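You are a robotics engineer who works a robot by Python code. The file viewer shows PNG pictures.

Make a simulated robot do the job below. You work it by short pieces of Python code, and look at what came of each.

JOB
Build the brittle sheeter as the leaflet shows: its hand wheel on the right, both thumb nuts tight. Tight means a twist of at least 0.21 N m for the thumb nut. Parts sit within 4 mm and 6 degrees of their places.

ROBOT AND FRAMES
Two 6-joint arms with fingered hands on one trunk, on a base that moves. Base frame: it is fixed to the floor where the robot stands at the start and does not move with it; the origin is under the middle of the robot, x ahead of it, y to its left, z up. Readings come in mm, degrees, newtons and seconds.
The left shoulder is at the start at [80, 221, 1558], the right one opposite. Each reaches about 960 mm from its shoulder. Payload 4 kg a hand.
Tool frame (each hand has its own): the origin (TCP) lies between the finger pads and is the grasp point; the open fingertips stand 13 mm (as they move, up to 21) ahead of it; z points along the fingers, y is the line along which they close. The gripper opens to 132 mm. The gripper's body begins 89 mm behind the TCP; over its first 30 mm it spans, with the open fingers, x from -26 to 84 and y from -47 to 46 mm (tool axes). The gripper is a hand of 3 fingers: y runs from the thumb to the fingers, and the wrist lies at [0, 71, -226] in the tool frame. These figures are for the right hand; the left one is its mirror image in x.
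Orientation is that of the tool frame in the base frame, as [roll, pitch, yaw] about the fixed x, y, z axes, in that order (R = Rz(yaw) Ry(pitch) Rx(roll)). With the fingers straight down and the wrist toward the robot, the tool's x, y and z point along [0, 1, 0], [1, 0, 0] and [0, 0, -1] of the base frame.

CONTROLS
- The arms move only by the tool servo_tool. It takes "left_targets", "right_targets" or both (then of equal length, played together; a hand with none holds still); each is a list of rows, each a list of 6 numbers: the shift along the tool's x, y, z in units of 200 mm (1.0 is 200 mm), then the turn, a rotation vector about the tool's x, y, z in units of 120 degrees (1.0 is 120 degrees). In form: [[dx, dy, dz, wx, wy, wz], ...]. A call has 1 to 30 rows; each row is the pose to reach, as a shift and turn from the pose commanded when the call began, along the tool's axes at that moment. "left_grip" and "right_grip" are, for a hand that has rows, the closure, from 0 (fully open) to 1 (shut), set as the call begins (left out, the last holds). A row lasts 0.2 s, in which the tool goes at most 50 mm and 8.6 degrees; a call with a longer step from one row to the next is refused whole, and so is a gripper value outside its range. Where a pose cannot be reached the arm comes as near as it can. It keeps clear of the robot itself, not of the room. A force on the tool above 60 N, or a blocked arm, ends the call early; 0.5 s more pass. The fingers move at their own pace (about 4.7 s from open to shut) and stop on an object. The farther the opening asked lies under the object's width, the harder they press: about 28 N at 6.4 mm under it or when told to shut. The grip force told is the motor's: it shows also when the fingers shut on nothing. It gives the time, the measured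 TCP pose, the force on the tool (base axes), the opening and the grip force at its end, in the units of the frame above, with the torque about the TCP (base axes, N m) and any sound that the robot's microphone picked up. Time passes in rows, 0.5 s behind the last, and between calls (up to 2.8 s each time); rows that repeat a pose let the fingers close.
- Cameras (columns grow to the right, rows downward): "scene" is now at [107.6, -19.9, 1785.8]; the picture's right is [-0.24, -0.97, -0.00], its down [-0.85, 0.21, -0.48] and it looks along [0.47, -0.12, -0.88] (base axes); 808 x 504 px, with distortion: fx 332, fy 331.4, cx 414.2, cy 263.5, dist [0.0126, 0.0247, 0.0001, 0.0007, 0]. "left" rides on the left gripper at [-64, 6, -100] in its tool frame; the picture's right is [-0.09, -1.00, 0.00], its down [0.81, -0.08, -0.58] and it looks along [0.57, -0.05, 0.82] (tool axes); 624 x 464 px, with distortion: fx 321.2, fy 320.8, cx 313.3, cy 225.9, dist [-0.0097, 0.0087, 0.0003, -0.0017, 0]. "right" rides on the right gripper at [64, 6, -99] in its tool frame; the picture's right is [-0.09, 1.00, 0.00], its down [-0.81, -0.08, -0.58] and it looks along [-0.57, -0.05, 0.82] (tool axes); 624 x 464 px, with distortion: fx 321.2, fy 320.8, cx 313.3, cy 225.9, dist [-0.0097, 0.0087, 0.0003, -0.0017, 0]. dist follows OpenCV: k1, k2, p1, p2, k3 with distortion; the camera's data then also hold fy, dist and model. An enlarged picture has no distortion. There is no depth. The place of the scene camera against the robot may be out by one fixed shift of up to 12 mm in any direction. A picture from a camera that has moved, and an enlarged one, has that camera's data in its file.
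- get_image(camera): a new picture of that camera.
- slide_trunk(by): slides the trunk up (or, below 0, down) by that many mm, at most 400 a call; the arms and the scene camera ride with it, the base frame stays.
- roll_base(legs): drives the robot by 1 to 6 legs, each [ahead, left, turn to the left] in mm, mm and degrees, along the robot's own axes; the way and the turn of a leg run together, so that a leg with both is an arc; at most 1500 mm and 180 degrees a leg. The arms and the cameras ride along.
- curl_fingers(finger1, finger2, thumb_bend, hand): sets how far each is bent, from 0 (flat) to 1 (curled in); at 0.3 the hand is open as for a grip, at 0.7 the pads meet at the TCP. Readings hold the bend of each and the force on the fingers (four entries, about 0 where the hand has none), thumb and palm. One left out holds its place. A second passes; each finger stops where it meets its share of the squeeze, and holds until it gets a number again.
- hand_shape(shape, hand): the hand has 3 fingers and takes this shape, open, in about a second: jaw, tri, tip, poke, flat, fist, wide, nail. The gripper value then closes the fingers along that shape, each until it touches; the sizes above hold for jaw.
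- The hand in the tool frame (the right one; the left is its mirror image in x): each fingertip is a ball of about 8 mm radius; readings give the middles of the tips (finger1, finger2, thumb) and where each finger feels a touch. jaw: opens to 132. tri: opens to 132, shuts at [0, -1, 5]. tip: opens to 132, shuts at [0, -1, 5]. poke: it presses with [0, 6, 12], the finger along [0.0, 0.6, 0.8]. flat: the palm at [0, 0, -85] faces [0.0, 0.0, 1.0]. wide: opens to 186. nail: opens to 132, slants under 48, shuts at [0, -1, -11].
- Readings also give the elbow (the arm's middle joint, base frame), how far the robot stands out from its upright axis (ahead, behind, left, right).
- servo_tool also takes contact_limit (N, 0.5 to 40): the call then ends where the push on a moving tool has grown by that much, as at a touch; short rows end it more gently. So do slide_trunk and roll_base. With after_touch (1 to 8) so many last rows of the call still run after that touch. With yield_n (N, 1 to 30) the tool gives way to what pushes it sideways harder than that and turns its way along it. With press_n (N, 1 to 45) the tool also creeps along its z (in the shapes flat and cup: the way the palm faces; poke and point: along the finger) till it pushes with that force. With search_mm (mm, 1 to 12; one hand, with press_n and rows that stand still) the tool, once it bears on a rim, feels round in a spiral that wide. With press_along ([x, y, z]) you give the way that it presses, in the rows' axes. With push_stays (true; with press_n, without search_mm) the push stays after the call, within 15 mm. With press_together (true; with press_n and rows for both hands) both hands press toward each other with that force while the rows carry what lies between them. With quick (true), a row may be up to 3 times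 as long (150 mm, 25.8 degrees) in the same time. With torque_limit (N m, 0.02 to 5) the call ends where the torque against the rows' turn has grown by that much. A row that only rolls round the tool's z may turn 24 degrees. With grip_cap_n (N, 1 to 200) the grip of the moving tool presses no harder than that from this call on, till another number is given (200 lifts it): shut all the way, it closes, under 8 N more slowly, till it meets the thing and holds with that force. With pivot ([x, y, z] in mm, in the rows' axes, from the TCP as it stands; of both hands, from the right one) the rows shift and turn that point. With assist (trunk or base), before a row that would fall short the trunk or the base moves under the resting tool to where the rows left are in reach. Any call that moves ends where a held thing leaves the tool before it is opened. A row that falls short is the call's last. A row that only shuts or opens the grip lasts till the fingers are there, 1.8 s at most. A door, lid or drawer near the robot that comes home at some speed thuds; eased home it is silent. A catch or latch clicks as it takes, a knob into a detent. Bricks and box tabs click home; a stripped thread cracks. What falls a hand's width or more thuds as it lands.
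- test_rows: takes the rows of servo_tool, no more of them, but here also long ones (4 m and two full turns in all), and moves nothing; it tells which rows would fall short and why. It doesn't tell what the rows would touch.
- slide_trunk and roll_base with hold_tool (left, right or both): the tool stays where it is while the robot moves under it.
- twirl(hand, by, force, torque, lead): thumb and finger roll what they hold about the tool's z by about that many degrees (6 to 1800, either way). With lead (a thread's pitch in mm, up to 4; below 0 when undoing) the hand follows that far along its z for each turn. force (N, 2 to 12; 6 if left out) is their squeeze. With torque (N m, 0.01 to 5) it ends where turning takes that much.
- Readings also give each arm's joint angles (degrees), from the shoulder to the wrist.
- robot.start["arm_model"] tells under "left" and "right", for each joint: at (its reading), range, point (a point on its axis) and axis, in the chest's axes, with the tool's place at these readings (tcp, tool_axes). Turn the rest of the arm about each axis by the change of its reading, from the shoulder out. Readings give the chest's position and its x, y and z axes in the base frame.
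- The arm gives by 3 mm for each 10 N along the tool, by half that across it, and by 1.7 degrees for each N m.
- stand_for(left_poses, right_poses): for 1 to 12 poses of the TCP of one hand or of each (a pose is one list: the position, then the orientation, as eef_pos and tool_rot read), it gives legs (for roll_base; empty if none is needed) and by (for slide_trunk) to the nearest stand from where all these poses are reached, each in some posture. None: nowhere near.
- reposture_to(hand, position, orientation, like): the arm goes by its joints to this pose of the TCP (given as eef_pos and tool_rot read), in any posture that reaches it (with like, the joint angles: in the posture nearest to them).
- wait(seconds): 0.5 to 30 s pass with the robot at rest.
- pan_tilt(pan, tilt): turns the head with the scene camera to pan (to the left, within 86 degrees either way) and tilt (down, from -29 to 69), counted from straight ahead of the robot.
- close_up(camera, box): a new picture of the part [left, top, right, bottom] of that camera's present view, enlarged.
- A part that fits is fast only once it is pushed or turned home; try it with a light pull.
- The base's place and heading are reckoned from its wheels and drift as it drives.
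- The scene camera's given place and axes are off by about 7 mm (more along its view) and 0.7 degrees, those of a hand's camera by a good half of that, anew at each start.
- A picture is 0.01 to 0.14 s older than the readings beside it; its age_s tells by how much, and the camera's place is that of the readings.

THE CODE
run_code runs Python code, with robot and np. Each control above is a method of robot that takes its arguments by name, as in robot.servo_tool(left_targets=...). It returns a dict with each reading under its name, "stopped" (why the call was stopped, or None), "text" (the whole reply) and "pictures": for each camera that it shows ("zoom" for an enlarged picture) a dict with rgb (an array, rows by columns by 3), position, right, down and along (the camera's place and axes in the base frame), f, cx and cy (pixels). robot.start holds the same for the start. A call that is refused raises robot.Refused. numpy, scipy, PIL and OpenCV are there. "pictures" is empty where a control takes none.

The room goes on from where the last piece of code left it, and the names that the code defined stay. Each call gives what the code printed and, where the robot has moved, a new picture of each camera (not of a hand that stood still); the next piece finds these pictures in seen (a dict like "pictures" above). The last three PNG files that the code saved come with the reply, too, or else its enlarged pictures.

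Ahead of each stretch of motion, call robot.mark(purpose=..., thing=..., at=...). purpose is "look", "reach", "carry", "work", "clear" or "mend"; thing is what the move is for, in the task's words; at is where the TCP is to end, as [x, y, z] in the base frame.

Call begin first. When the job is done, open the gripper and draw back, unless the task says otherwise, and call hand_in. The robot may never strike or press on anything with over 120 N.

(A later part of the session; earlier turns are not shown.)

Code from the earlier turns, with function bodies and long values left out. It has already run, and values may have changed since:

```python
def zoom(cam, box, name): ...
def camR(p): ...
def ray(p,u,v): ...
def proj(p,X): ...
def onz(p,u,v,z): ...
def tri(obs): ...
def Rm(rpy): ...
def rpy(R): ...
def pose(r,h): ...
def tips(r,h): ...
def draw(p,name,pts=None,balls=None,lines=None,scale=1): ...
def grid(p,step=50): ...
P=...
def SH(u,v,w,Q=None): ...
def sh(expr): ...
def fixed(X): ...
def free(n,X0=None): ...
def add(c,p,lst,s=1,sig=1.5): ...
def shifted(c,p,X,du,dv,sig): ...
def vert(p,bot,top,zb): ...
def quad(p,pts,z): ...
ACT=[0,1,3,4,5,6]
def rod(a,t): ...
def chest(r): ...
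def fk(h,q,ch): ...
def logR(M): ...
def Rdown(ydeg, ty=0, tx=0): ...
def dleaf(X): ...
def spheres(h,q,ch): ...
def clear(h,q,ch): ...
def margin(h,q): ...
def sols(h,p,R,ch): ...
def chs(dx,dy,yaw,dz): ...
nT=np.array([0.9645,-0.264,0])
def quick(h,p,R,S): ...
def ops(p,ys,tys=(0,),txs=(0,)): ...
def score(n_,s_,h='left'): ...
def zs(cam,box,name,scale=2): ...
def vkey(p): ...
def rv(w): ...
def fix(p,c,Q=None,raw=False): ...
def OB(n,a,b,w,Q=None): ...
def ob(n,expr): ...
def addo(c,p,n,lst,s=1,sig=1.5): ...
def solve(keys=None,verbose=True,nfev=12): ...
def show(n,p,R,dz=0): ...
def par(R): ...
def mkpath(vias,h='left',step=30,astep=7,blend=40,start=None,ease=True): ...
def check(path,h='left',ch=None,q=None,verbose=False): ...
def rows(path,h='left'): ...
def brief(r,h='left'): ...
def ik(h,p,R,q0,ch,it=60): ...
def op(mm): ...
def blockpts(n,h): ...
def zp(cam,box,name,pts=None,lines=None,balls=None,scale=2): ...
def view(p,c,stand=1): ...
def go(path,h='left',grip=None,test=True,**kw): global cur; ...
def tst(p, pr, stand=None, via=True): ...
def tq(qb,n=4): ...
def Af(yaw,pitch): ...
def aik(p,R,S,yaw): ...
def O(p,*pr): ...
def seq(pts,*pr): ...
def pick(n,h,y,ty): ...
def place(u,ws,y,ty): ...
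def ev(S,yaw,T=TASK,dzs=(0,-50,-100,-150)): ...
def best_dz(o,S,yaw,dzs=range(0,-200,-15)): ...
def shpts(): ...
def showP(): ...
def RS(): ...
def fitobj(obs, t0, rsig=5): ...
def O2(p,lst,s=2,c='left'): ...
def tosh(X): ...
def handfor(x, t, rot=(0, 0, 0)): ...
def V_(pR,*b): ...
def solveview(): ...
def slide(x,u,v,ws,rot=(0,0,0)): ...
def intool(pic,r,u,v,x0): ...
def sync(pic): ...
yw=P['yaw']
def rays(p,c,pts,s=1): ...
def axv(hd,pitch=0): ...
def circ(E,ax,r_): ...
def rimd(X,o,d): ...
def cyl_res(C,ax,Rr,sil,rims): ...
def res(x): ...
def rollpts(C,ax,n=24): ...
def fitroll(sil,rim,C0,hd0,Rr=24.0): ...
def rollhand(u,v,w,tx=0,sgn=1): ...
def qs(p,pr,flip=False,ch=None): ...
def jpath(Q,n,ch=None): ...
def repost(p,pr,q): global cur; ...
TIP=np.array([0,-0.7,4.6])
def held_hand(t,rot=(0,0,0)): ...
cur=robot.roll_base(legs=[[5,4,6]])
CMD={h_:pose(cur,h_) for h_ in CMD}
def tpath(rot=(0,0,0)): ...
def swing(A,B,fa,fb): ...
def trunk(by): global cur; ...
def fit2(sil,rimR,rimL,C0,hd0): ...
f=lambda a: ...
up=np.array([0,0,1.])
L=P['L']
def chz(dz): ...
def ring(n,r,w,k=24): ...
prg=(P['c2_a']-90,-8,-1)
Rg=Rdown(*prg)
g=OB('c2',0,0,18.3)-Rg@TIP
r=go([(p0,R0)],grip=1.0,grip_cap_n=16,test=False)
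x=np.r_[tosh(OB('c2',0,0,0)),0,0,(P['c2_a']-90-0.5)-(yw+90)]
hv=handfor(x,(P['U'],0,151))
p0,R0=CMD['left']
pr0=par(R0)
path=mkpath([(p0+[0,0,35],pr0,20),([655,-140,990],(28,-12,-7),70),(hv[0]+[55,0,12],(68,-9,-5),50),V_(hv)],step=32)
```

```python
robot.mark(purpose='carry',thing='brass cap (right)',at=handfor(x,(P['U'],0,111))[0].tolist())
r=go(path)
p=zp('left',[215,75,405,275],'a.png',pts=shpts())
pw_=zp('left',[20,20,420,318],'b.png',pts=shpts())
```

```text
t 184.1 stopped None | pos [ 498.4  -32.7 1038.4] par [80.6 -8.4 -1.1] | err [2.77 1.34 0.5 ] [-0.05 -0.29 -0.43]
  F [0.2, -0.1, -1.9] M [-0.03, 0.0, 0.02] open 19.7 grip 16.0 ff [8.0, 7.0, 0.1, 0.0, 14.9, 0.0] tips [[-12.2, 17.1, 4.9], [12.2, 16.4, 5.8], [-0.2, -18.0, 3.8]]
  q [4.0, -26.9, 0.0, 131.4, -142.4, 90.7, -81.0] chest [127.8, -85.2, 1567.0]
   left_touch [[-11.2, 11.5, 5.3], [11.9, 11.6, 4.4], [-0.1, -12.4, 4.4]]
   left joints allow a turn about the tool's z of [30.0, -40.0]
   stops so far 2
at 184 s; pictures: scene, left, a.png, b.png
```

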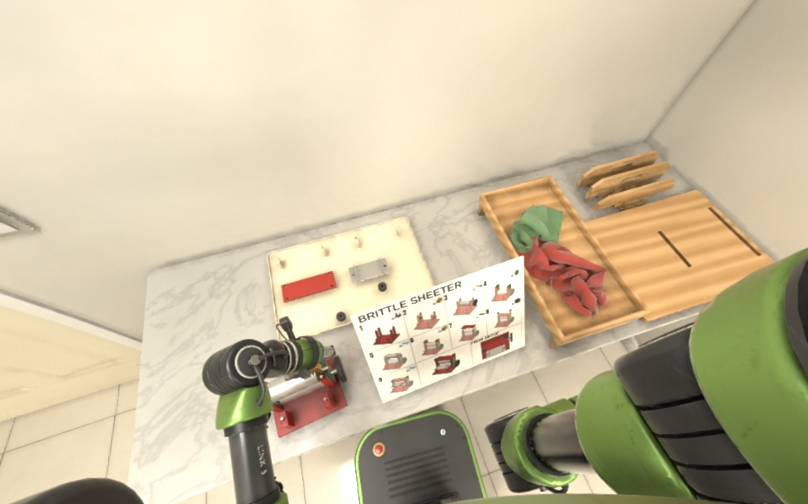

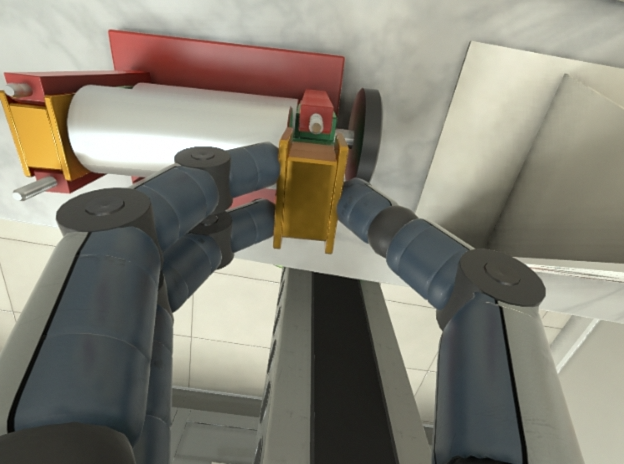

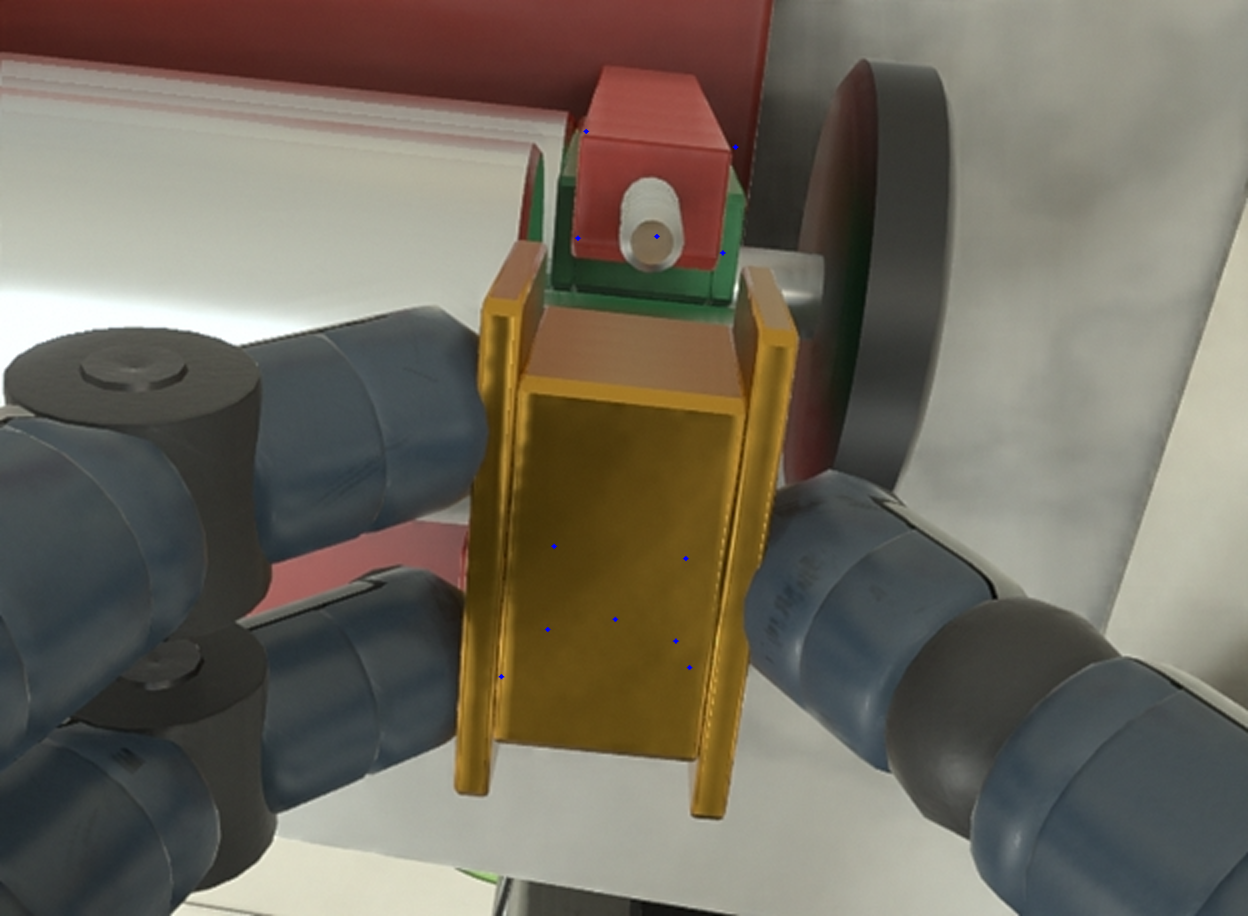

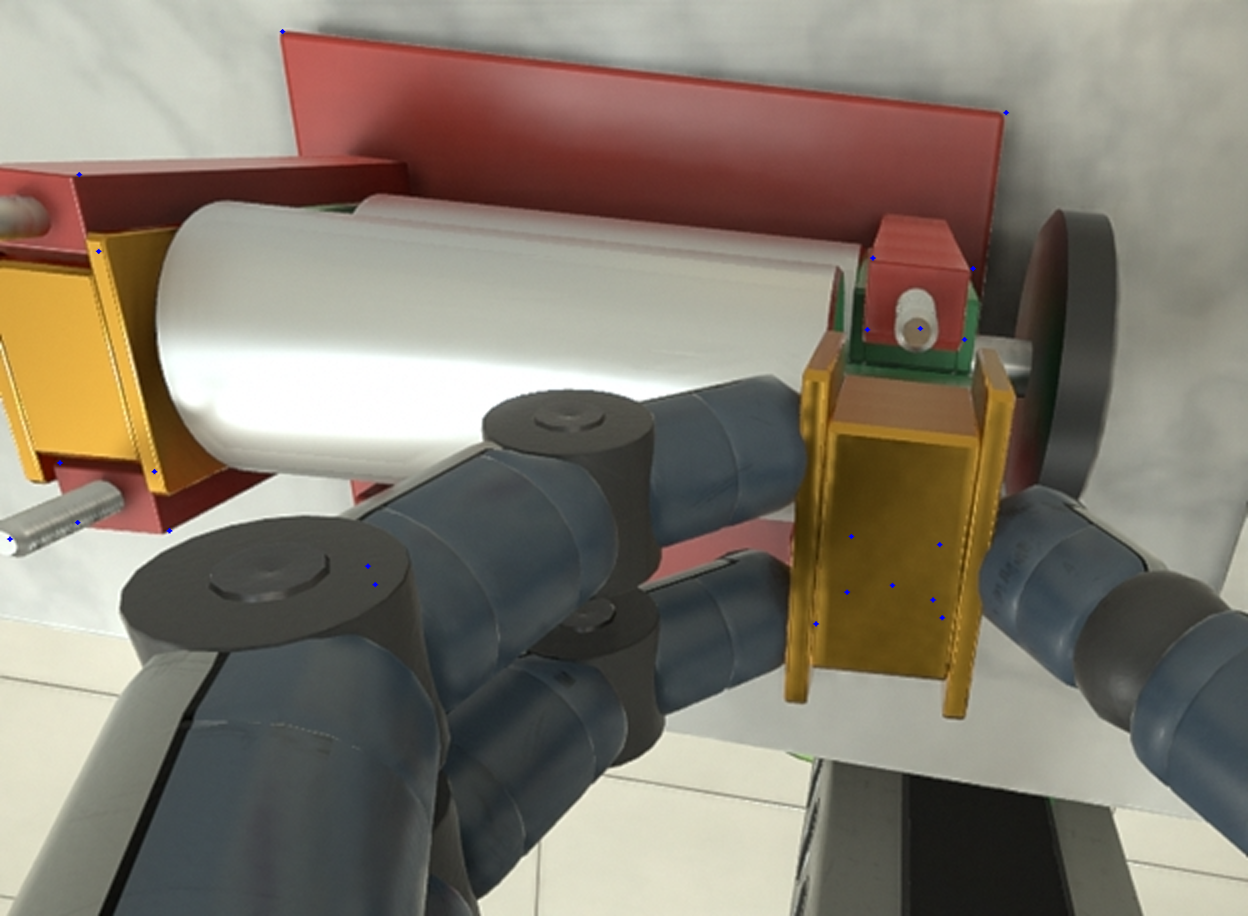

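```python
addo('left',p,None,[('U-pw,Vo,H',580,136),('U+pw,Vo,H',730,151),('U,Vp,Hs',651,243)],2,1.5)
addo('left',pw_,None,[('-Bu,Bb,hb',281,32),('Bu,Bb,hb',1005,114),('-U+pw,Vo,H',75,176),('-U+pw,-Vo,H',164,532),('-U,-Vp,Hs',5,544)],2,1.2)
solveview(); sync(p)
Fm=P['Fm']; hC=26
x=fitobj(O2(p,[((-Fm,L,hC),500,303),((Fm,L,hC),777,335),((-Fm,-L,hC),471,797),((Fm,-L,hC),708,820),((-Fm,L,0),532,241),((Fm,L,0),758,267)]),[P['U'],0,151],rsig=2)
xl=fitobj(O2(pw_,[((Fm,L,hC),95,236),((Fm,-L,hC),158,494),((-Fm,-L,hC),35,483)]),[-P['U'],0,98],rsig=0.5)
print(par(handfor(x,(P['U'],0,126))[1]))
```

```text
x0=507.70 y0=32.10 z0=863.43 yaw=-9.56 U=67.92 pw=7.87 Vi=15.90 hs=19.93 H=123.46 Hp=132.74 Hs=145.60 left_t0=1.94 left_r0=0.13 left_t1=4.95 left_r1=0.31 left_t2=0.31 left_r2=0.09 tt=3.30
view v27 [ 0.41 -0.55 -0.45  0.02  0.01  0.03]
res [[0.5, -0.1], [0.3, 0.3], [0.0, -0.7], [-0.6, 0.3], [-0.5, 0.1], [-0.3, 0.5], [0.6, 0.6], [0.0, -1.2]]
obj [ 67.26   2.05 153.96  -0.    -1.09  -0.19] sd [0.14 0.16 0.35 0.32 0.35 0.2 ] res [-0.3  0.5  0.6 -0.4 -0.3 -0.4 -0.  -0.2 -0.6  0.5  0.6 -0. ]
obj [-67.77   0.15  99.85  -0.16   0.08  -0.22] sd [1.25 0.56 1.49 0.45 0.48 0.37] res [-0.4 -0.   0.1  0.2  0.3 -0.1]
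[80.66 -8.4  -2.22]
at 184 s; pictures: none, as the robot has not moved
```

```python
path=slide(x,P['U'],0,[150,143,135,129,126])
r=go(path)
p=zp('left',[255,85,375,175],'a.png',pts=shpts())
pw_=zp('left',[20,20,420,318],'b.png',pts=shpts())
```

```text
t 185.6 stopped None | pos [ 495.4  -33.8 1010.9] par [81.  -8.3 -2.1] | err [-1.2   0.15  0.88] [-0.1   0.11  0.33]
  F [-0.8, -0.4, -0.7] M [0.0, -0.02, -0.01] open 19.7 grip 15.6 ff [8.2, 6.9, 0.0, 0.0, 15.0, 0.0] tips [[-12.2, 17.1, 4.9], [12.2, 16.4, 5.8], [-0.2, -18.0, 3.8]]
  q [2.5, -27.7, 0.0, 127.3, -143.7, 86.0, -82.4] chest [127.8, -85.2, 1567.0]
   left_touch [[-10.9, 11.2, 4.0], [12.0, 11.5, 4.5], [0.5, -12.3, 4.2]]
   left joints allow a turn about the tool's z of [40.0, -40.0]
   stops so far 2
at 186 s; pictures: scene, left, a.png, b.png
```

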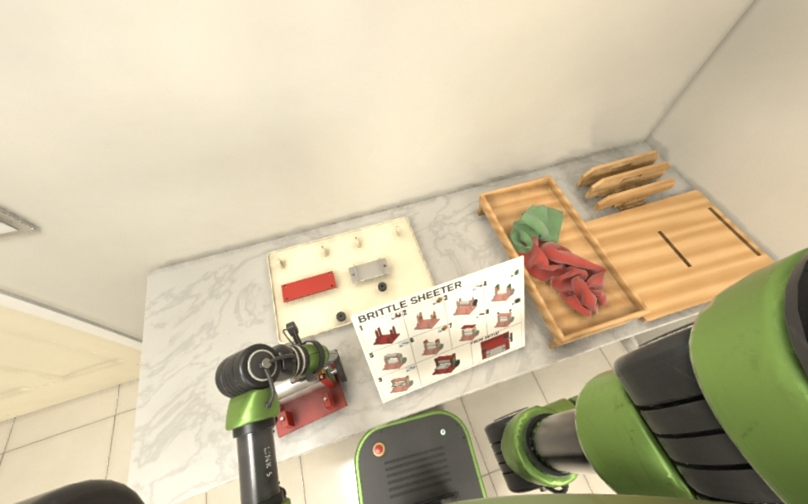

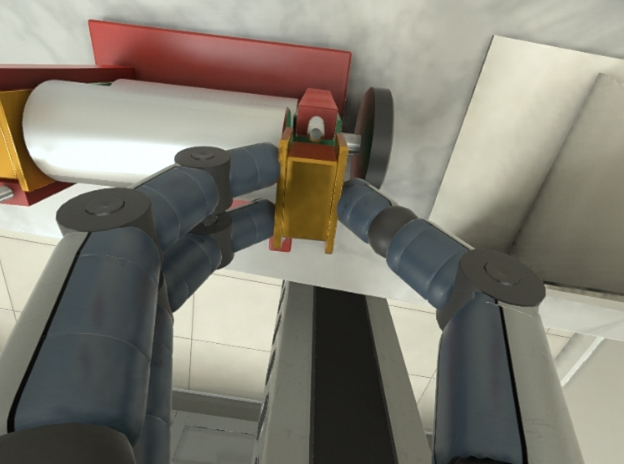

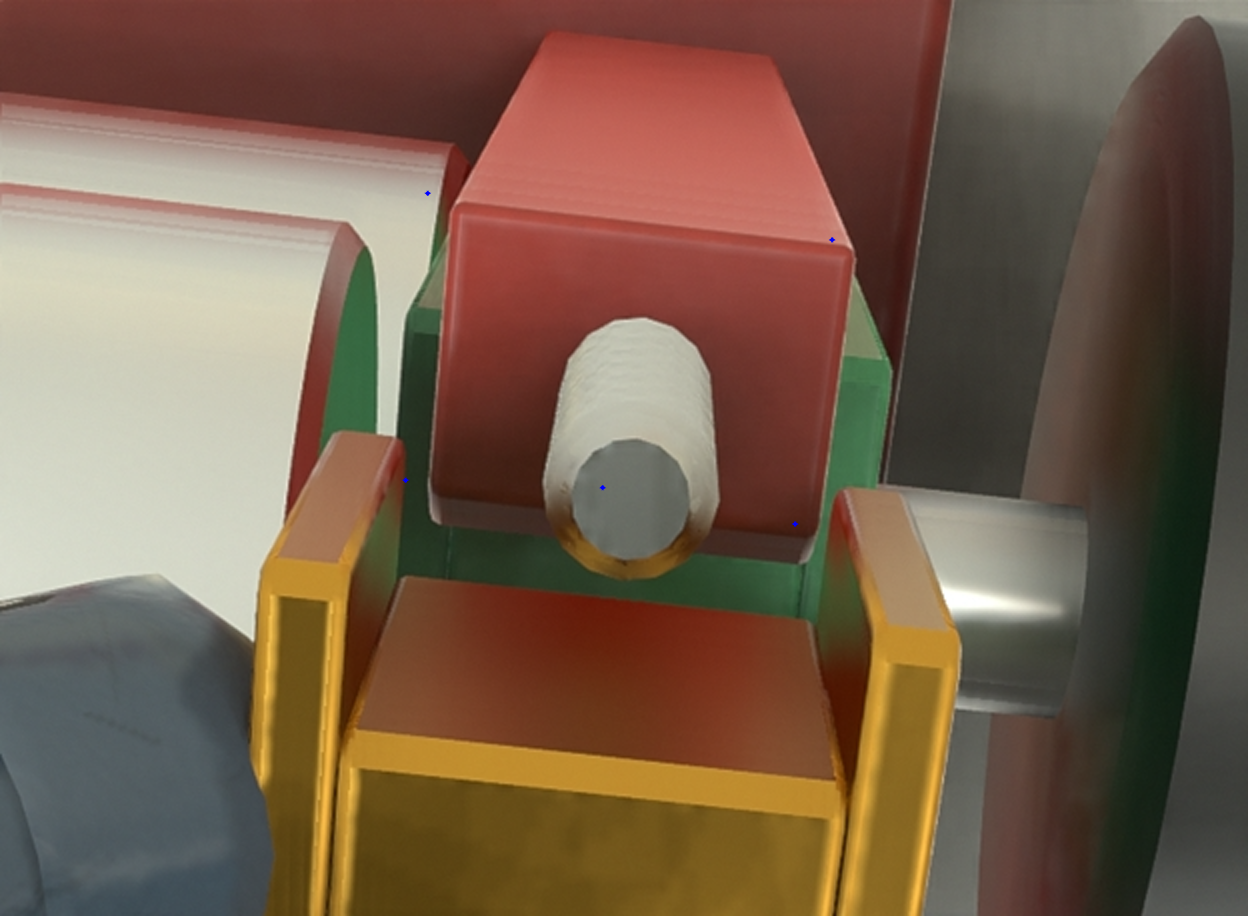

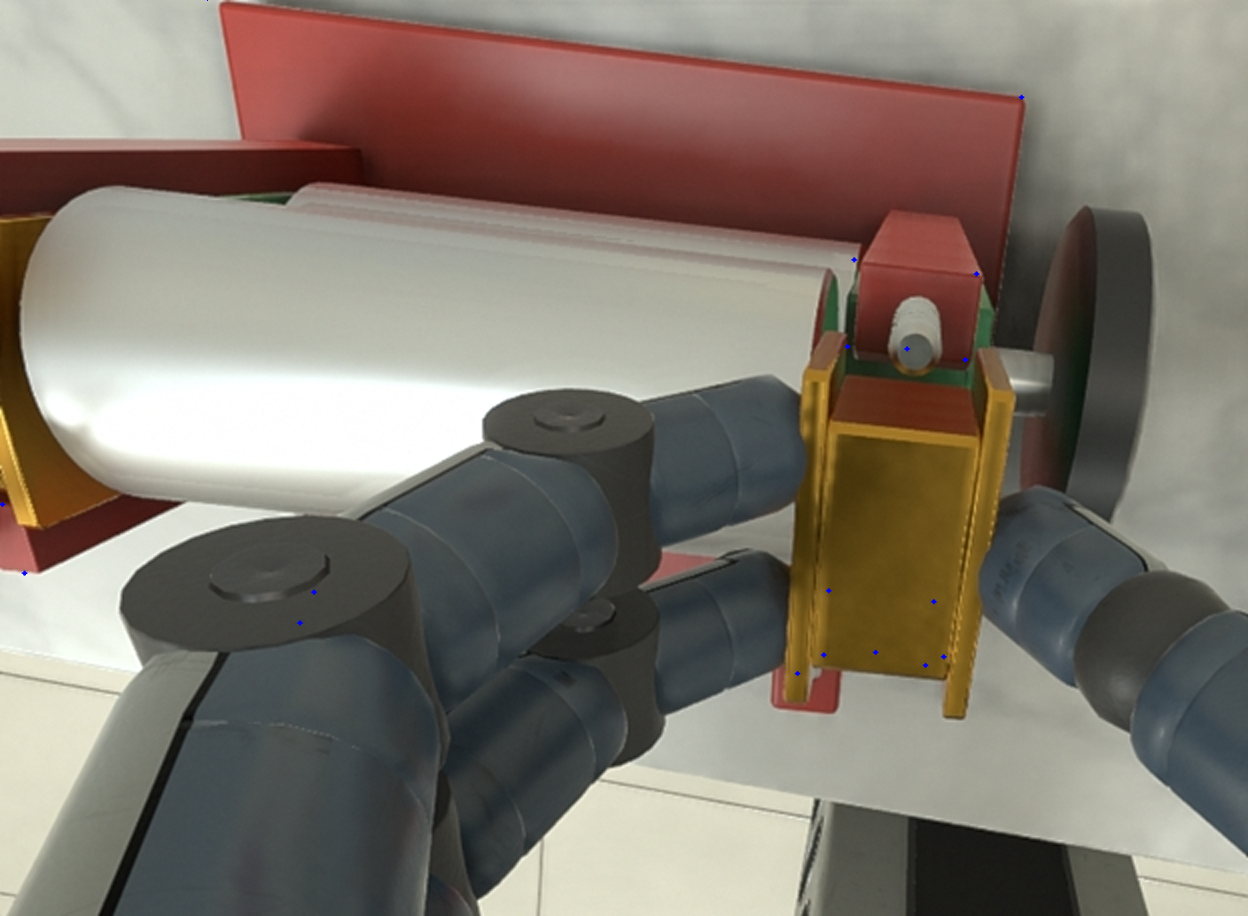

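```python
addo('left',p,None,[('U-pw,Vo,H',453,202),('U+pw,Vo,H',854,247),('U,Vp,Hs',631,499)],2,1.5)
addo('left',pw_,None,[('-Bu,Bb,hb',219,1),('Bu,Bb,hb',1025,98),('-U+pw,-Vo,H',40,572)],2,1.2)
solveview(); sync(p)
x=fitobj(O2(p,[((-Fm,L,hC),304,574),((Fm,L,hC),917,641),((-Fm,L,0),368,432),((Fm,L,0),872,488)])+O2(pw_,[((-Fm,-L,hC),795,703),((Fm,-L,hC),954,719)]),[P['U'],0,126],rsig=1)
print(par(handfor(x,(P['U'],0,126))[1]))
```

```text
x0=507.70 y0=32.10 z0=863.43 yaw=-9.56 U=67.92 pw=7.87 Vi=15.90 hs=19.93 H=123.46 Hp=132.74 Hs=145.60 left_t0=1.94 left_r0=0.13 left_t1=4.95 left_r1=0.31 left_t2=0.31 left_r2=0.09 tt=3.30
view v28 [ 0.54  0.89  1.09  0.1   0.04 -0.02]
res [[0.4, 0.4], [0.3, 0.9], [-0.5, -1.4], [-1.1, 0.1], [0.4, 0.4], [-0.5, 0.2]]
obj [ 67.56  -0.68 124.93   0.28   0.24   0.03] sd [0.08 0.08 0.32 0.15 0.16 0.16] res [-0.5 -0.1  0.4  0.1 -0.2  0.1  0.1  0.2  0.3 -0.4  0.  -0.6]
[80.97 -7.96 -1.96]
at 186 s; pictures: none, as the robot has not moved
```

```python
x[3:]=0; x[2]=125.3
path=slide(x,P['U'],0,[125,124.4,123,121,118.5,116,113.5,111.5])
r=go(path,contact_limit=4)
print([tosh(t).round(1) for t in tips(r,'left')])
p=zp('left',[230,90,410,280],'a.png',pts=shpts())
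```

```text
t 187.7 stopped None | pos [495.3 -33.8 997. ] par [81.  -8.3 -2.1] | err [-1.25 -0.43 -1.19] [-0.1  -0.04  0.02]
  F [1.2, 0.6, -1.6] M [0.01, -0.03, 0.0] open 19.7 grip 16.2 ff [8.3, 6.9, 0.0, 0.0, 14.9, 0.0] tips [[-12.2, 17.1, 4.9], [12.2, 16.4, 5.8], [-0.2, -18.0, 3.8]]
  q [2.4, -27.8, 0.0, 124.9, -143.6, 83.8, -83.9] chest [128.1, -85.3, 1567.0]
   left_touch [[-11.0, 11.1, 4.8], [11.4, 12.4, 4.6], [-0.1, -12.0, 3.9]]
   left joints allow a turn about the tool's z of [40.0, -40.0]
   stops so far 2
[array([ 49.6,  11.2, 131.1]), array([ 50.5, -12.8, 126.7]), array([ 84.9,  -0.3, 129.2])]
at 188 s; pictures: scene, left, a.png
```

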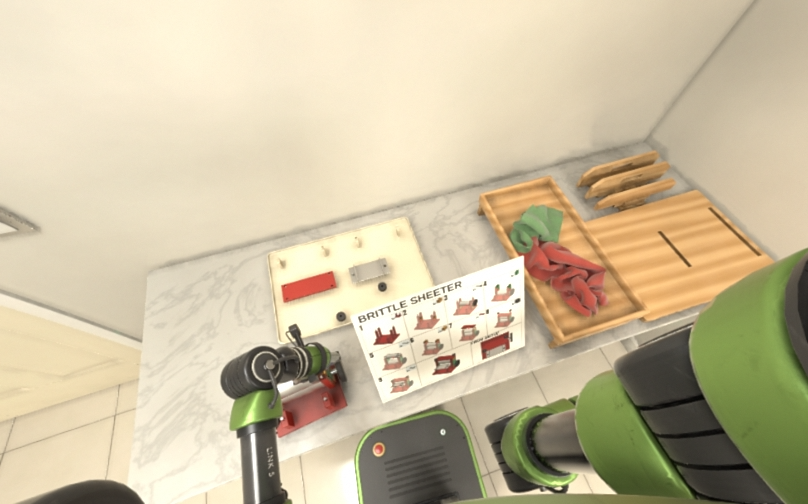

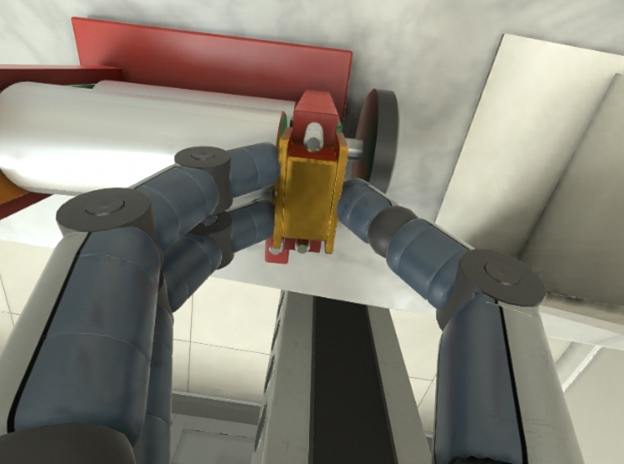

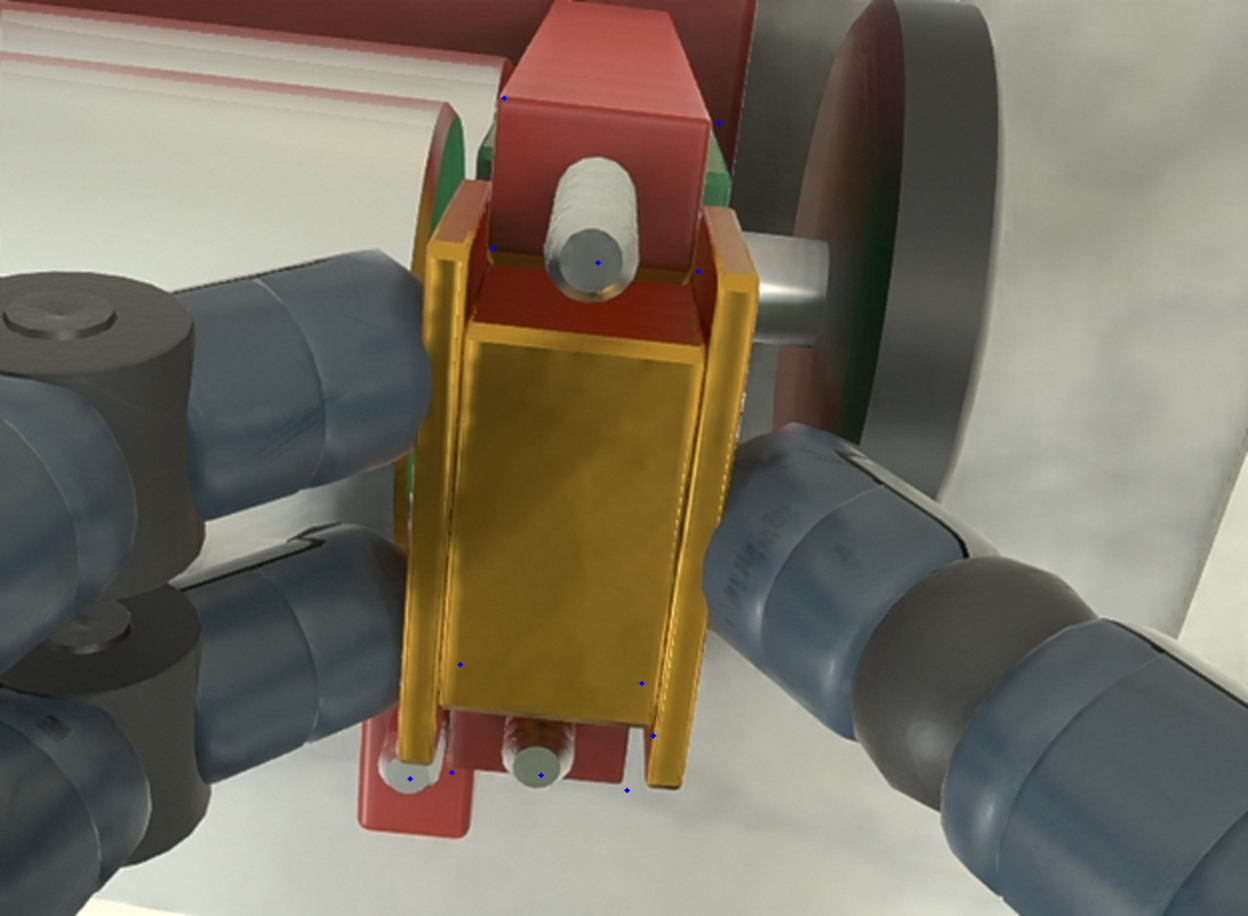

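```python
p0,R0=CMD['left']
path=[(p0+up*d,R0) for d in (0.2,0.5,1,4,12,25,38)]
robot.mark(purpose='clear',thing='brass cap (right)',at=path[-1][0].tolist())
r=go(path,grip=op(36))
p=zp('left',[230,60,410,250],'a.png',pts=shpts())
```

```text
t 190.5 stopped None | pos [ 496.8  -33.8 1032.3] par [81.  -8.3 -2.1] | err [ 0.62 -0.3  -3.53] [-0.07 -0.03  0.01]
  F [0.4, -0.6, -0.1] M [0.03, 0.01, 0.02] open 35.5 grip 0.1 ff [0.0, 0.0, 0.0, 0.1, 0.0, 0.0] tips [[-12.4, 26.0, 6.0], [11.6, 25.8, 5.0], [0.0, -26.8, 4.5]]
  q [2.3, -27.1, 0.0, 130.6, -143.9, 88.9, -80.1] chest [127.7, -85.3, 1567.0]
   left joints allow a turn about the tool's z of [30.0, -40.0]
   stops so far 2
at 190 s; pictures: scene, left, a.png
```

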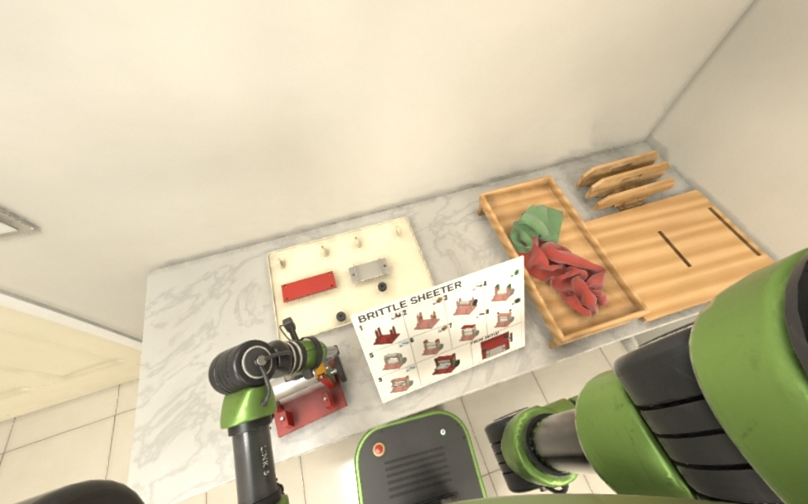

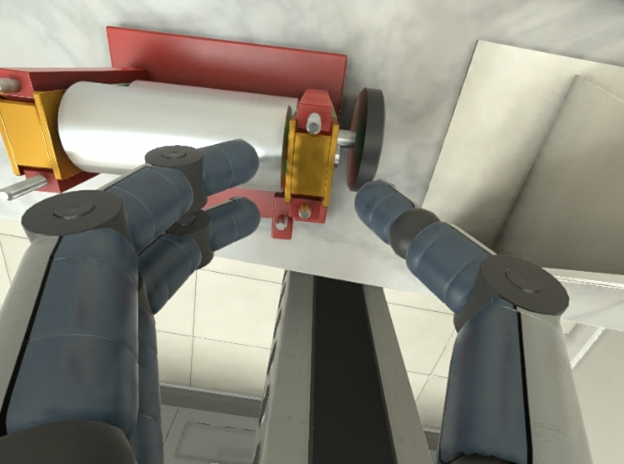

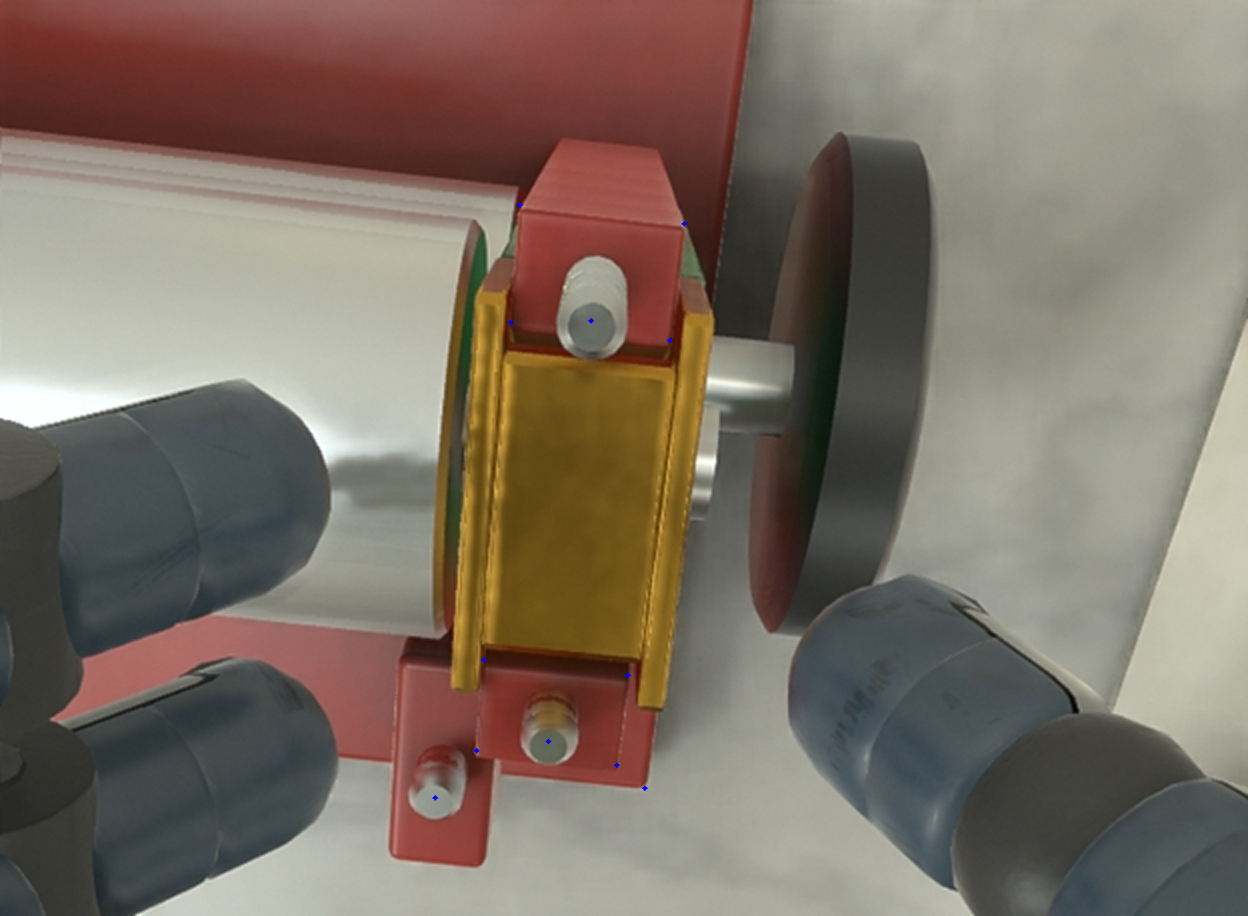

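```python
addo('left',p,None,[('U-pw,Vo,H',519,208),('U+pw,Vo,H',685,226),('U,Vp,Hs',591,325),('U,-Vp,Hp',549,745),('U-pw,-Vo,H',477,755),('U+pw,-Vo,H',618,769),('Us,Vs,Hsp',435,801),('Bu,Bf,hb',646,789)],2,1.5)
solveview(); sync(p)
x=fitobj(O2(p,[((-Fm,L,hC),490,294),((Fm,L,hC),699,317),((-Fm,-L,hC),464,692),((Fm,-L,hC),651,709)]),[P['U'],0,98],rsig=1)
def flipq(q): return np.array([*q[:4],q[4]-180*np.sign(q[4]),-q[5],q[6]-180*np.sign(q[6])])
def tab(name,X,ys,dzs=(0,),tys=(0,),txs=(0,)):
    for dz in dzs:
        ch=chz(dz); S_=fk('left',[0]*7,ch)[2][1]; by=np.degrees(np.arctan2(ch[1][1,0],ch[1][0,0]))
        for y in ys:
          for ty in tys:
            for tx in txs:
                R=Rdown(y,ty,tx); a=aik(X-R@TIP,R,S_,by)
                print(name,'dz',dz,'y',round(y),ty,tx,'--' if a is None else f'{a[0][ACT].round(0)} flip {flipq(a[0])[4:].round(0)} cl {a[1]:.0f}')
tab('pl',OB('pl',0,0,11.7),[P['pl_a']+90,P['pl_a']-90],(0,-40),txs=(0,-8))
tab('plS',SH(0,0,155),[yw+180,yw],(20,0,-40),txs=(0,-8))
tab('plS',SH(0,0,128),[yw+180,yw],(0,))
tab('n1',OB('n1',0,0,10),range(20,380,30))
tab('n2',OB('n2',0,0,10),range(6,366,30))
tab('sL',SH(-P['U'],-P['Vp'],150),range(20,380,30))
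tab('sR',SH(P['U'],P['Vp'],150),range(20,380,30))
```

```text
x0=507.70 y0=32.10 z0=863.43 yaw=-9.56 U=67.92 pw=7.87 Vi=15.90 hs=19.93 H=123.46 Hp=132.74 Hs=145.60 left_t0=1.94 left_r0=0.13 left_t1=4.95 left_r1=0.31 left_t2=0.31 left_r2=0.09 tt=3.30
view v29 [ 0.29  0.06 -0.41  0.01  0.   -0.03]
res [[0.5, 0.1], [-0.1, 0.4], [0.2, -0.2], [-0.1, -0.0], [-0.1, -0.5], [-0.4, -0.2], [0.2, -0.3], [-0.4, 0.5]]
obj [68.17  0.28 99.59 -0.02  0.07  0.44] sd [0.42 0.56 0.88 0.89 0.91 0.25] res [-0.   0.3  0.2 -0.3  0.  -0.2 -0.3  0.2]
pl dz 0 y 165 0 0 [  -3.   16.   62.   -8.  -39. -168.] flip [172.  39.  12.] cl 84
pl dz 0 y 165 0 -8 [  -2.   22.   55.   -5.  -45. -170.] flip [175.  45.  10.] cl 92
pl dz 0 y -15 0 0 --
pl dz 0 y -15 0 -8 --
pl dz -40 y 165 0 0 [  -3.   14.   72.   -7.  -46. -169.] flip [173.  46.  11.] cl 81
pl dz -40 y 165 0 -8 [  -2.   19.   65.   -5.  -53. -171.] flip [175.  53.   9.] cl 84
pl dz -40 y -15 0 0 --
pl dz -40 y -15 0 -8 [  -1.   38.   35.    3. -105.    6.] flip [-177.  105. -174.] cl 113
plS dz 20 y 171 0 0 [   2.  -33.  129.   -7.  -56. -169.] flip [173.  56.  11.] cl 150
plS dz 20 y 171 0 -8 [   3.  -28.  127.   -4.  -68. -172.] flip [176.  68.   8.] cl 147
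plS dz 20 y -9 0 0 [   6.  -10.  113.    5. -142.    8.] flip [-175.  142. -172.] cl 95
plS dz 20 y -9 0 -8 [   5.  -15.  118.    4. -135.    7.] flip [-176.  135. -173.] cl 99
plS dz 0 y 171 0 0 [   2.  -33.  132.   -7.  -60. -170.] flip [173.  60.  10.] cl 150
plS dz 0 y 171 0 -8 [   3.  -28.  130.   -4.  -71. -172.] flip [176.  71.   8.] cl 147
plS dz 0 y -9 0 0 [   6.  -10.  116.    5. -146.    8.] flip [-175.  146. -172.] cl 95
plS dz 0 y -9 0 -8 [   5.  -15.  121.    4. -138.    8.] flip [-176.  138. -172.] cl 99
plS dz -40 y 171 0 0 [   2.  -32.  139.   -6.  -67. -171.] flip [174.  67.   9.] cl 150
plS dz -40 y 171 0 -8 [   3.  -26.  136.   -4.  -78. -173.] flip [176.  78.   7.] cl 147
plS dz -40 y -9 0 0 [   6.   -8.  121.    7. -153.   10.] flip [-173.  153. -170.] cl 95
plS dz -40 y -9 0 -8 [   5.  -13.  127.    5. -146.    9.] flip [-175.  146. -171.] cl 99
plS dz 0 y 171 0 0 [   2.  -33.  128.   -7.  -55. -169.] flip [173.  55.  11.] cl 146
plS dz 0 y -9 0 0 [   6.  -10.  112.    5. -141.    8.] flip [-175.  141. -172.] cl 92
n1 dz 0 y 20 0 0 [  -6.   17.   60.   29. -105.   47.] flip [-151.  105. -133.] cl 64
n1 dz 0 y 50 0 0 [ -4.  12.  68.  38. -92.  71.] flip [-142.   92. -109.] cl 76
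n1 dz 0 y 80 0 0 [ -4.   5.  76.  40. -74.  95.] flip [-140.   74.  -85.] cl 77
n1 dz 0 y 110 0 0 [ -7.   0.  82.  32. -55. 124.] flip [-148.   55.  -56.] cl 64
n1 dz 0 y 140 0 0 [-12.  -2.  85.   7. -43. 169.] flip [-173.   43.  -11.] cl 34
n1 dz 0 y 170 0 0 [ -18.   -1.   84.  -24.  -48. -141.] flip [156.  48.  39.] cl 1
n1 dz 0 y 200 0 0 [ -22.    3.   79.  -38.  -66. -107.] flip [142.  66.  73.] cl -24
n1 dz 0 y 230 0 0 [-23.   9.  72. -40. -85. -81.] flip [140.  85.  99.] cl -33
n1 dz 0 y 260 0 0 [ -22.   15.   63.  -34. -100.  -58.] flip [146. 100. 122.] cl -22
n1 dz 0 y 290 0 0 [ -18.   20.   56.  -21. -110.  -33.] flip [159. 110. 147.] cl 2
n1 dz 0 y 320 0 0 [ -14.   23.   52.   -4. -114.   -6.] flip [176. 114. 174.] cl 26
n1 dz 0 y 350 0 0 [ -10.   22.   53.   14. -113.   21.] flip [-166.  113. -159.] cl 48
n2 dz 0 y 6 0 0 --
n2 dz 0 y 36 0 0 [-18.  39.  24.  39. -78.  61.] flip [-141.   78. -119.] cl 51
n2 dz 0 y 66 0 0 [-18.  26.  46.  42. -67.  89.] flip [-138.   67.  -91.] cl 14
n2 dz 0 y 96 0 0 [-21.  19.  57.  35. -50. 120.] flip [-145.   50.  -60.] cl -9
n2 dz 0 y 126 0 0 [-25.  16.  62.  10. -39. 165.] flip [-170.   39.  -15.] cl -33
n2 dz 0 y 156 0 0 [ -29.   17.   61.  -24.  -43. -142.] flip [156.  43.  38.] cl -37
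n2 dz 0 y 186 0 0 [ -32.   22.   53.  -40.  -58. -105.] flip [140.  58.  75.] cl -30
n2 dz 0 y 216 0 0 [-34.  31.  38. -42. -74. -76.] flip [138.  74. 104.] cl -7
n2 dz 0 y 246 0 0 --
n2 dz 0 y 276 0 0 --
n2 dz 0 y 306 0 0 --
n2 dz 0 y 336 0 0 --
sL dz 0 y 20 0 0 [  26.  -13.  118.   15. -143.   23.] flip [-165.  143. -157.] cl 173
sL dz 0 y 50 0 0 [  33.  -16.  120.   32. -133.   54.] flip [-148.  133. -126.] cl 201
sL dz 0 y 80 0 0 [  38.  -21.  124.   40. -118.   77.] flip [-140.  118. -103.] cl 203
sL dz 0 y 110 0 0 [ 40. -26. 128.  41. -99.  97.] flip [-139.   99.  -83.] cl 204
sL dz 0 y 140 0 0 [ 37. -33. 131.  34. -77. 121.] flip [-146.   77.  -59.] cl 210
sL dz 0 y 170 0 0 [ 27. -37. 133.  13. -58. 160.] flip [-167.   58.  -20.] cl 219
sL dz 0 y 200 0 0 [  13.  -36.  133.  -19.  -61. -149.] flip [161.  61.  31.] cl 214
sL dz 0 y 230 0 0 [   4.  -31.  130.  -36.  -82. -115.] flip [144.  82.  65.] cl 190
sL dz 0 y 260 0 0 [   3.  -25.  127.  -41. -104.  -92.] flip [139. 104.  88.] cl 170
sL dz 0 y 290 0 0 [   6.  -19.  123.  -39. -122.  -72.] flip [141. 122. 108.] cl 171
sL dz 0 y 320 0 0 [  12.  -15.  120.  -29. -136.  -47.] flip [151. 136. 133.] cl 180
sL dz 0 y 350 0 0 [  19.  -13.  118.   -9. -144.  -14.] flip [171. 144. 166.] cl 165
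sR dz 0 y 20 0 0 [   0.   -7.  113.   34. -133.   57.] flip [-146.  133. -123.] cl 43
sR dz 0 y 50 0 0 [   4.  -12.  117.   41. -117.   81.] flip [-139.  117.  -99.] cl 67
sR dz 0 y 80 0 0 [  6. -18. 122.  40. -98. 102.] flip [-140.   98.  -78.] cl 63
sR dz 0 y 110 0 0 [  3. -23. 126.  32. -77. 127.] flip [-148.   77.  -53.] cl 65
sR dz 0 y 140 0 0 [ -5. -27. 128.  10. -62. 164.] flip [-170.   62.  -16.] cl 73
sR dz 0 y 170 0 0 [ -15.  -26.  127.  -18.  -65. -152.] flip [162.  65.  28.] cl 80
sR dz 0 y 200 0 0 [ -22.  -22.  125.  -35.  -83. -119.] flip [145.  83.  61.] cl 75
sR dz 0 y 230 0 0 [ -24.  -16.  120.  -41. -104.  -96.] flip [139. 104.  84.] cl 66
sR dz 0 y 260 0 0 [ -22.  -10.  116.  -40. -122.  -75.] flip [140. 122. 105.] cl 62
sR dz 0 y 290 0 0 [ -17.   -6.  112.  -30. -136.  -49.] flip [150. 136. 131.] cl 64
sR dz 0 y 320 0 0 [ -11.   -4.  110.  -10. -145.  -14.] flip [170. 145. 166.] cl 43
sR dz 0 y 350 0 0 [  -5.   -5.  110.   16. -143.   25.] flip [-164.  143. -155.] cl 25
at 190 s; pictures: none, as the robot has not moved
```

```python
ch=chest(cur); S=fk('left',[0]*7,ch)[2][1]; byaw=np.degrees(np.arctan2(ch[1][1,0],ch[1][0,0])); print(S,byaw)
def qa(X,pr):
    R=Rdown(*pr); a=aik(X-R@TIP,R,S,byaw); return a
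for o,d,ty in [(0,0,12),(0,0,14),(0,3,12),(0,5,10),(0,6,11),(10,3,11),(10,6,9),(0,10,8),(-10,5,12)]:
    a=qa(OB('pl',o,0,11.7),(P['pl_a']+90-d,ty,0)); b=qa(SH(-o,0,129),(yw+180-d,ty,0)); c=qa(SH(-o,0,156),(yw+180-d,ty,0))
    R=Rdown(yw+180-d,ty,0)
    t=robot.test_rows(left_targets=rows([(SH(40,30,200),Rdown(120,5,0)),(SH(-o,0,156)-R@TIP,R),(SH(-o,0,129)-R@TIP,R)]))['text']
    print(o,d,ty,a[0][ACT].round(0),b[0][ACT].round(0),c[0][ACT].round(0),t.split('left fingertips')[0][:300])
```

```text
[ 275.67   97.31 1567.16] -20.151006837317368
0 0 12 [  3.  15.  62.  13. -37. 178.] [ 18. -33. 127.  17. -56. 172.] [ 18. -33. 132.  16. -60. 174.] left hand would fall short: row 2, 3 (row 2: the arm would meet the robot's body; short by 17.0 mm and 14.0 degrees; no clear posture reaches the last pose from here; it does with the base 71.0 mm ahead and 71.0 to the left; it does with the tool turned by [15.0, -2.0, 0.0] degrees about the base ax
0 0 14 [  4.  15.  62.  17. -37. 176.] [ 21. -33. 127.  21. -56. 169.] [ 21. -33. 131.  20. -61. 171.] left hand would fall short: row 2, 3 (row 2: the arm would meet the robot's body; short by 24.0 mm and 20.0 degrees; no clear posture reaches the last pose from here; it does with the base 71.0 mm ahead and 71.0 to the left; it does with the tool turned by [-9.0, 12.0, -3.0] degrees about the base a
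0 3 12 [  4.  16.  62.  17. -38. 173.] [ 19. -33. 127.  20. -57. 168.] [ 19. -33. 131.  19. -61. 169.] left hand would fall short: row 2, 3 (row 2: the arm would meet the robot's body; short by 19.0 mm and 15.0 degrees; no clear posture reaches the last pose from here; it does with the base 71.0 mm ahead and 71.0 to the left; it does with the tool turned by [-8.0, 12.0, -2.0] degrees about the base a
0 5 10 [  3.  16.  62.  16. -38. 172.] [ 17. -33. 127.  18. -57. 167.] [ 17. -33. 132.  17. -61. 169.] left hand would fall short: row 2, 3 (row 2: the arm would meet the robot's body; short by 11.0 mm and 8.0 degrees; no clear posture reaches the last pose from here; it does with the base 71.0 mm ahead and 71.0 to the left; it does with the tool turned by [-8.0, 13.0, -2.0] degrees about the base ax
0 6 11 [  4.  16.  61.  18. -39. 169.] [ 19. -32. 127.  21. -58. 165.] [ 19. -32. 131.  20. -62. 166.] left hand would fall short: row 2, 3 (row 2: the arm would meet the robot's body; short by 16.0 mm and 11.0 degrees; no clear posture reaches the last pose from here; it does with the base 71.0 mm ahead and 71.0 to the left; it does with the tool turned by [-7.0, 13.0, -2.0] degrees about the base a
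10 3 11 [  4.  16.  62.  16. -38. 172.] [ 21. -33. 127.  20. -58. 165.] [ 21. -33. 131.  19. -62. 167.] left hand would fall short: row 2, 3 (row 2: the arm would meet the robot's body; short by 27.0 mm and 18.0 degrees; no clear posture reaches the last pose from here; it does with the base 71.0 mm ahead and 71.0 to the left; it does with the tool turned by [-8.0, 12.0, -2.0] degrees about the base a
10 6 9 [  4.  16.  62.  16. -39. 169.] [ 20. -33. 127.  19. -58. 163.] [ 20. -33. 132.  19. -62. 165.] left hand would fall short: row 2, 3 (row 2: the arm would meet the robot's body; short by 22.0 mm and 14.0 degrees; no clear posture reaches the last pose from here; it does with the base 71.0 mm ahead and 71.0 to the left; it does with the tool turned by [-7.0, 13.0, -2.0] degrees about the base a
0 10 8 [  3.  16.  61.  18. -39. 165.] [ 17. -32. 127.  19. -58. 162.] [ 17. -32. 132.  18. -63. 164.] left hand would fall short: row 2, 3 (row 2: the arm would meet the robot's body; short by 5.0 mm and 3.0 degrees; no clear posture reaches the last pose from here; it does with the base 71.0 mm ahead and 71.0 to the left; it does with the tool turned by [-6.0, 13.0, -1.0] degrees about the base axe
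-10 5 12 [  3.  16.  61.  18. -38. 171.] [ 17. -33. 127.  19. -57. 168.] [ 17. -33. 131.  18. -61. 170.] left hand would fall short: row 2, 3 (row 2: the arm would meet the robot's body; short by 6.0 mm and 5.0 degrees; no clear posture reaches the last pose from here; it does with the base 71.0 mm ahead and 71.0 to the left; it does with the tool turned by [-8.0, 13.0, -2.0] degrees about the base axe
at 190 s; pictures: scene
```

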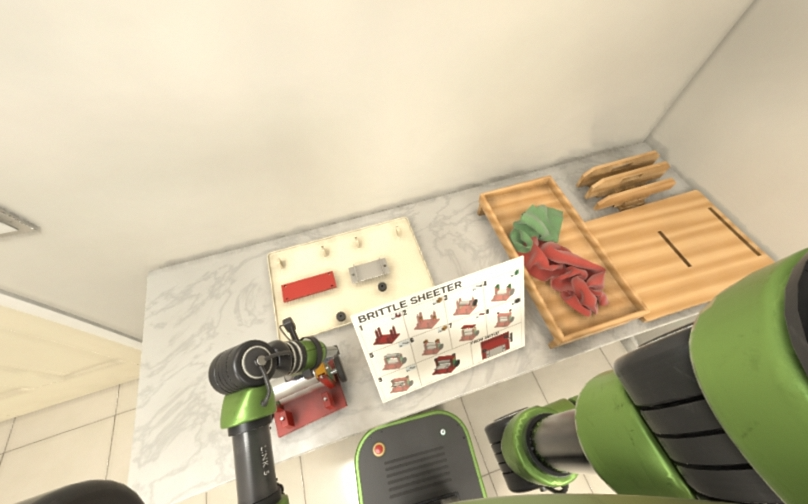

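```python
prp=(P['pl_a']+90,-5,0); Rp=Rdown(*prp); gp=OB('pl',10,0,11.5)-Rp@TIP
print(gp,qs(gp,prp).round(0), qs(SH(-10,0,129)-Rdown(yw+180,-5,0)@TIP,(yw+180,-5,0)).round(0), qs(SH(-10,0,160)-Rdown(yw+180,-5,0)@TIP,(yw+180,-5,0)).round(0))
def dsheet(X):
    s=np.array([tosh(a) for a in X]); lo=np.array([-87,-85,0]); hi=np.array([110,40,146]); return np.linalg.norm(np.maximum(0,np.maximum(lo-s,s-hi)),axis=1)
def sw2(qA,qB,n=14):
    ch=chest(cur); jp=jpath([qA,qB],n); A=fk('left',qA,ch)[0]; B=fk('left',qB,ch)[0]; d=(B-A)/np.linalg.norm(B-A)
    dev=max(np.linalg.norm(p_-A-d*np.clip((p_-A)@d,0,np.linalg.norm(B-A))) for p_,_,_ in jp); cl=1e9; cs=1e9; nm=0; zm=1e9
    for p_,R_,q in jp:
        X,r_=spheres('left',q,ch); X=np.vstack([X,p_+R_@[0,26,0],p_+R_@[0,-26,0]]); r_=np.r_[r_,20,12]
        cl=min(cl,(dleaf(X)-r_).min()); cs=min(cs,(dsheet(X)-r_).min()); nm=max(nm,(X@nT+r_).max()); zm=min(zm,p_[2])
    Ln=sum(np.linalg.norm(a[0]-b[0]) for a,b in zip(jp[:-1],jp[1:]))
    return np.array([dev,cl,cs,nm,zm,Ln]).round(0)
q0=np.array(cur['left_joint angles'])
for dzz in (60,120):
  for pr in [prp,(165,-15,0),(180,-5,0),(165,-10,15),(175,-10,25),(200,-5,10)]:
    try: qB=qs(gp+[0,0,dzz],pr); print(dzz,pr,qB[ACT].round(0),sw2(q0,qB))
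    except Exception as e: print(dzz,pr,'fail')
```

```text
[775.   -92.37 882.81] [  -4.   16.    0.   62.  -15.  -39. -165.] [  -1.  -33.    0.  128.  -14.  -57. -166.] [  -1.  -33.    0.  133.  -13.  -62. -167.]
60 (np.float64(164.79833871781995), -5, 0) [  -4.   13.   75.  -12.  -50. -168.] [207.  28.  12. 874. 943. 589.]
60 (165, -15, 0) [  -9.   15.   72.  -26.  -52. -162.] [197.  27.  10. 876. 943. 563.]
60 (180, -5, 0) [  -6.   15.   73.  -25.  -55. -148.] [196.  30.  10. 878. 943. 569.]
60 (165, -10, 15) [  -7.    6.   81.  -28.  -36. -158.] [190.  21.   8. 847. 943. 519.]
60 (175, -10, 25) [ -11.    3.   79.  -56.  -34. -126.] [154.  23.   3. 831. 943. 442.]
60 (200, -5, 10) [ -11.   15.   71.  -46.  -61. -117.] [176.  28.   6. 871. 943. 520.]
120 (np.float64(164.79833871781995), -5, 0) [  -4.   13.   86.  -11.  -60. -171.] [ 196.   30.   20.  872. 1003.  605.]
120 (165, -15, 0) [  -9.   14.   83.  -23.  -62. -167.] [ 188.   31.   18.  875. 1003.  583.]
120 (180, -5, 0) [  -6.   15.   84.  -22.  -65. -152.] [ 186.   32.   18.  877. 1003.  589.]
120 (165, -10, 15) [  -7.    5.   92.  -23.  -45. -165.] [ 189.   20.   15.  847. 1003.  543.]
120 (175, -10, 25) [ -11.    2.   91.  -46.  -41. -139.] [ 164.   22.   11.  833. 1003.  475.]
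120 (200, -5, 10) [ -11.   14.   82.  -43.  -69. -125.] [ 170.   34.   14.  871. 1003.  542.]
at 190 s; pictures: none, as the robot has not moved
```

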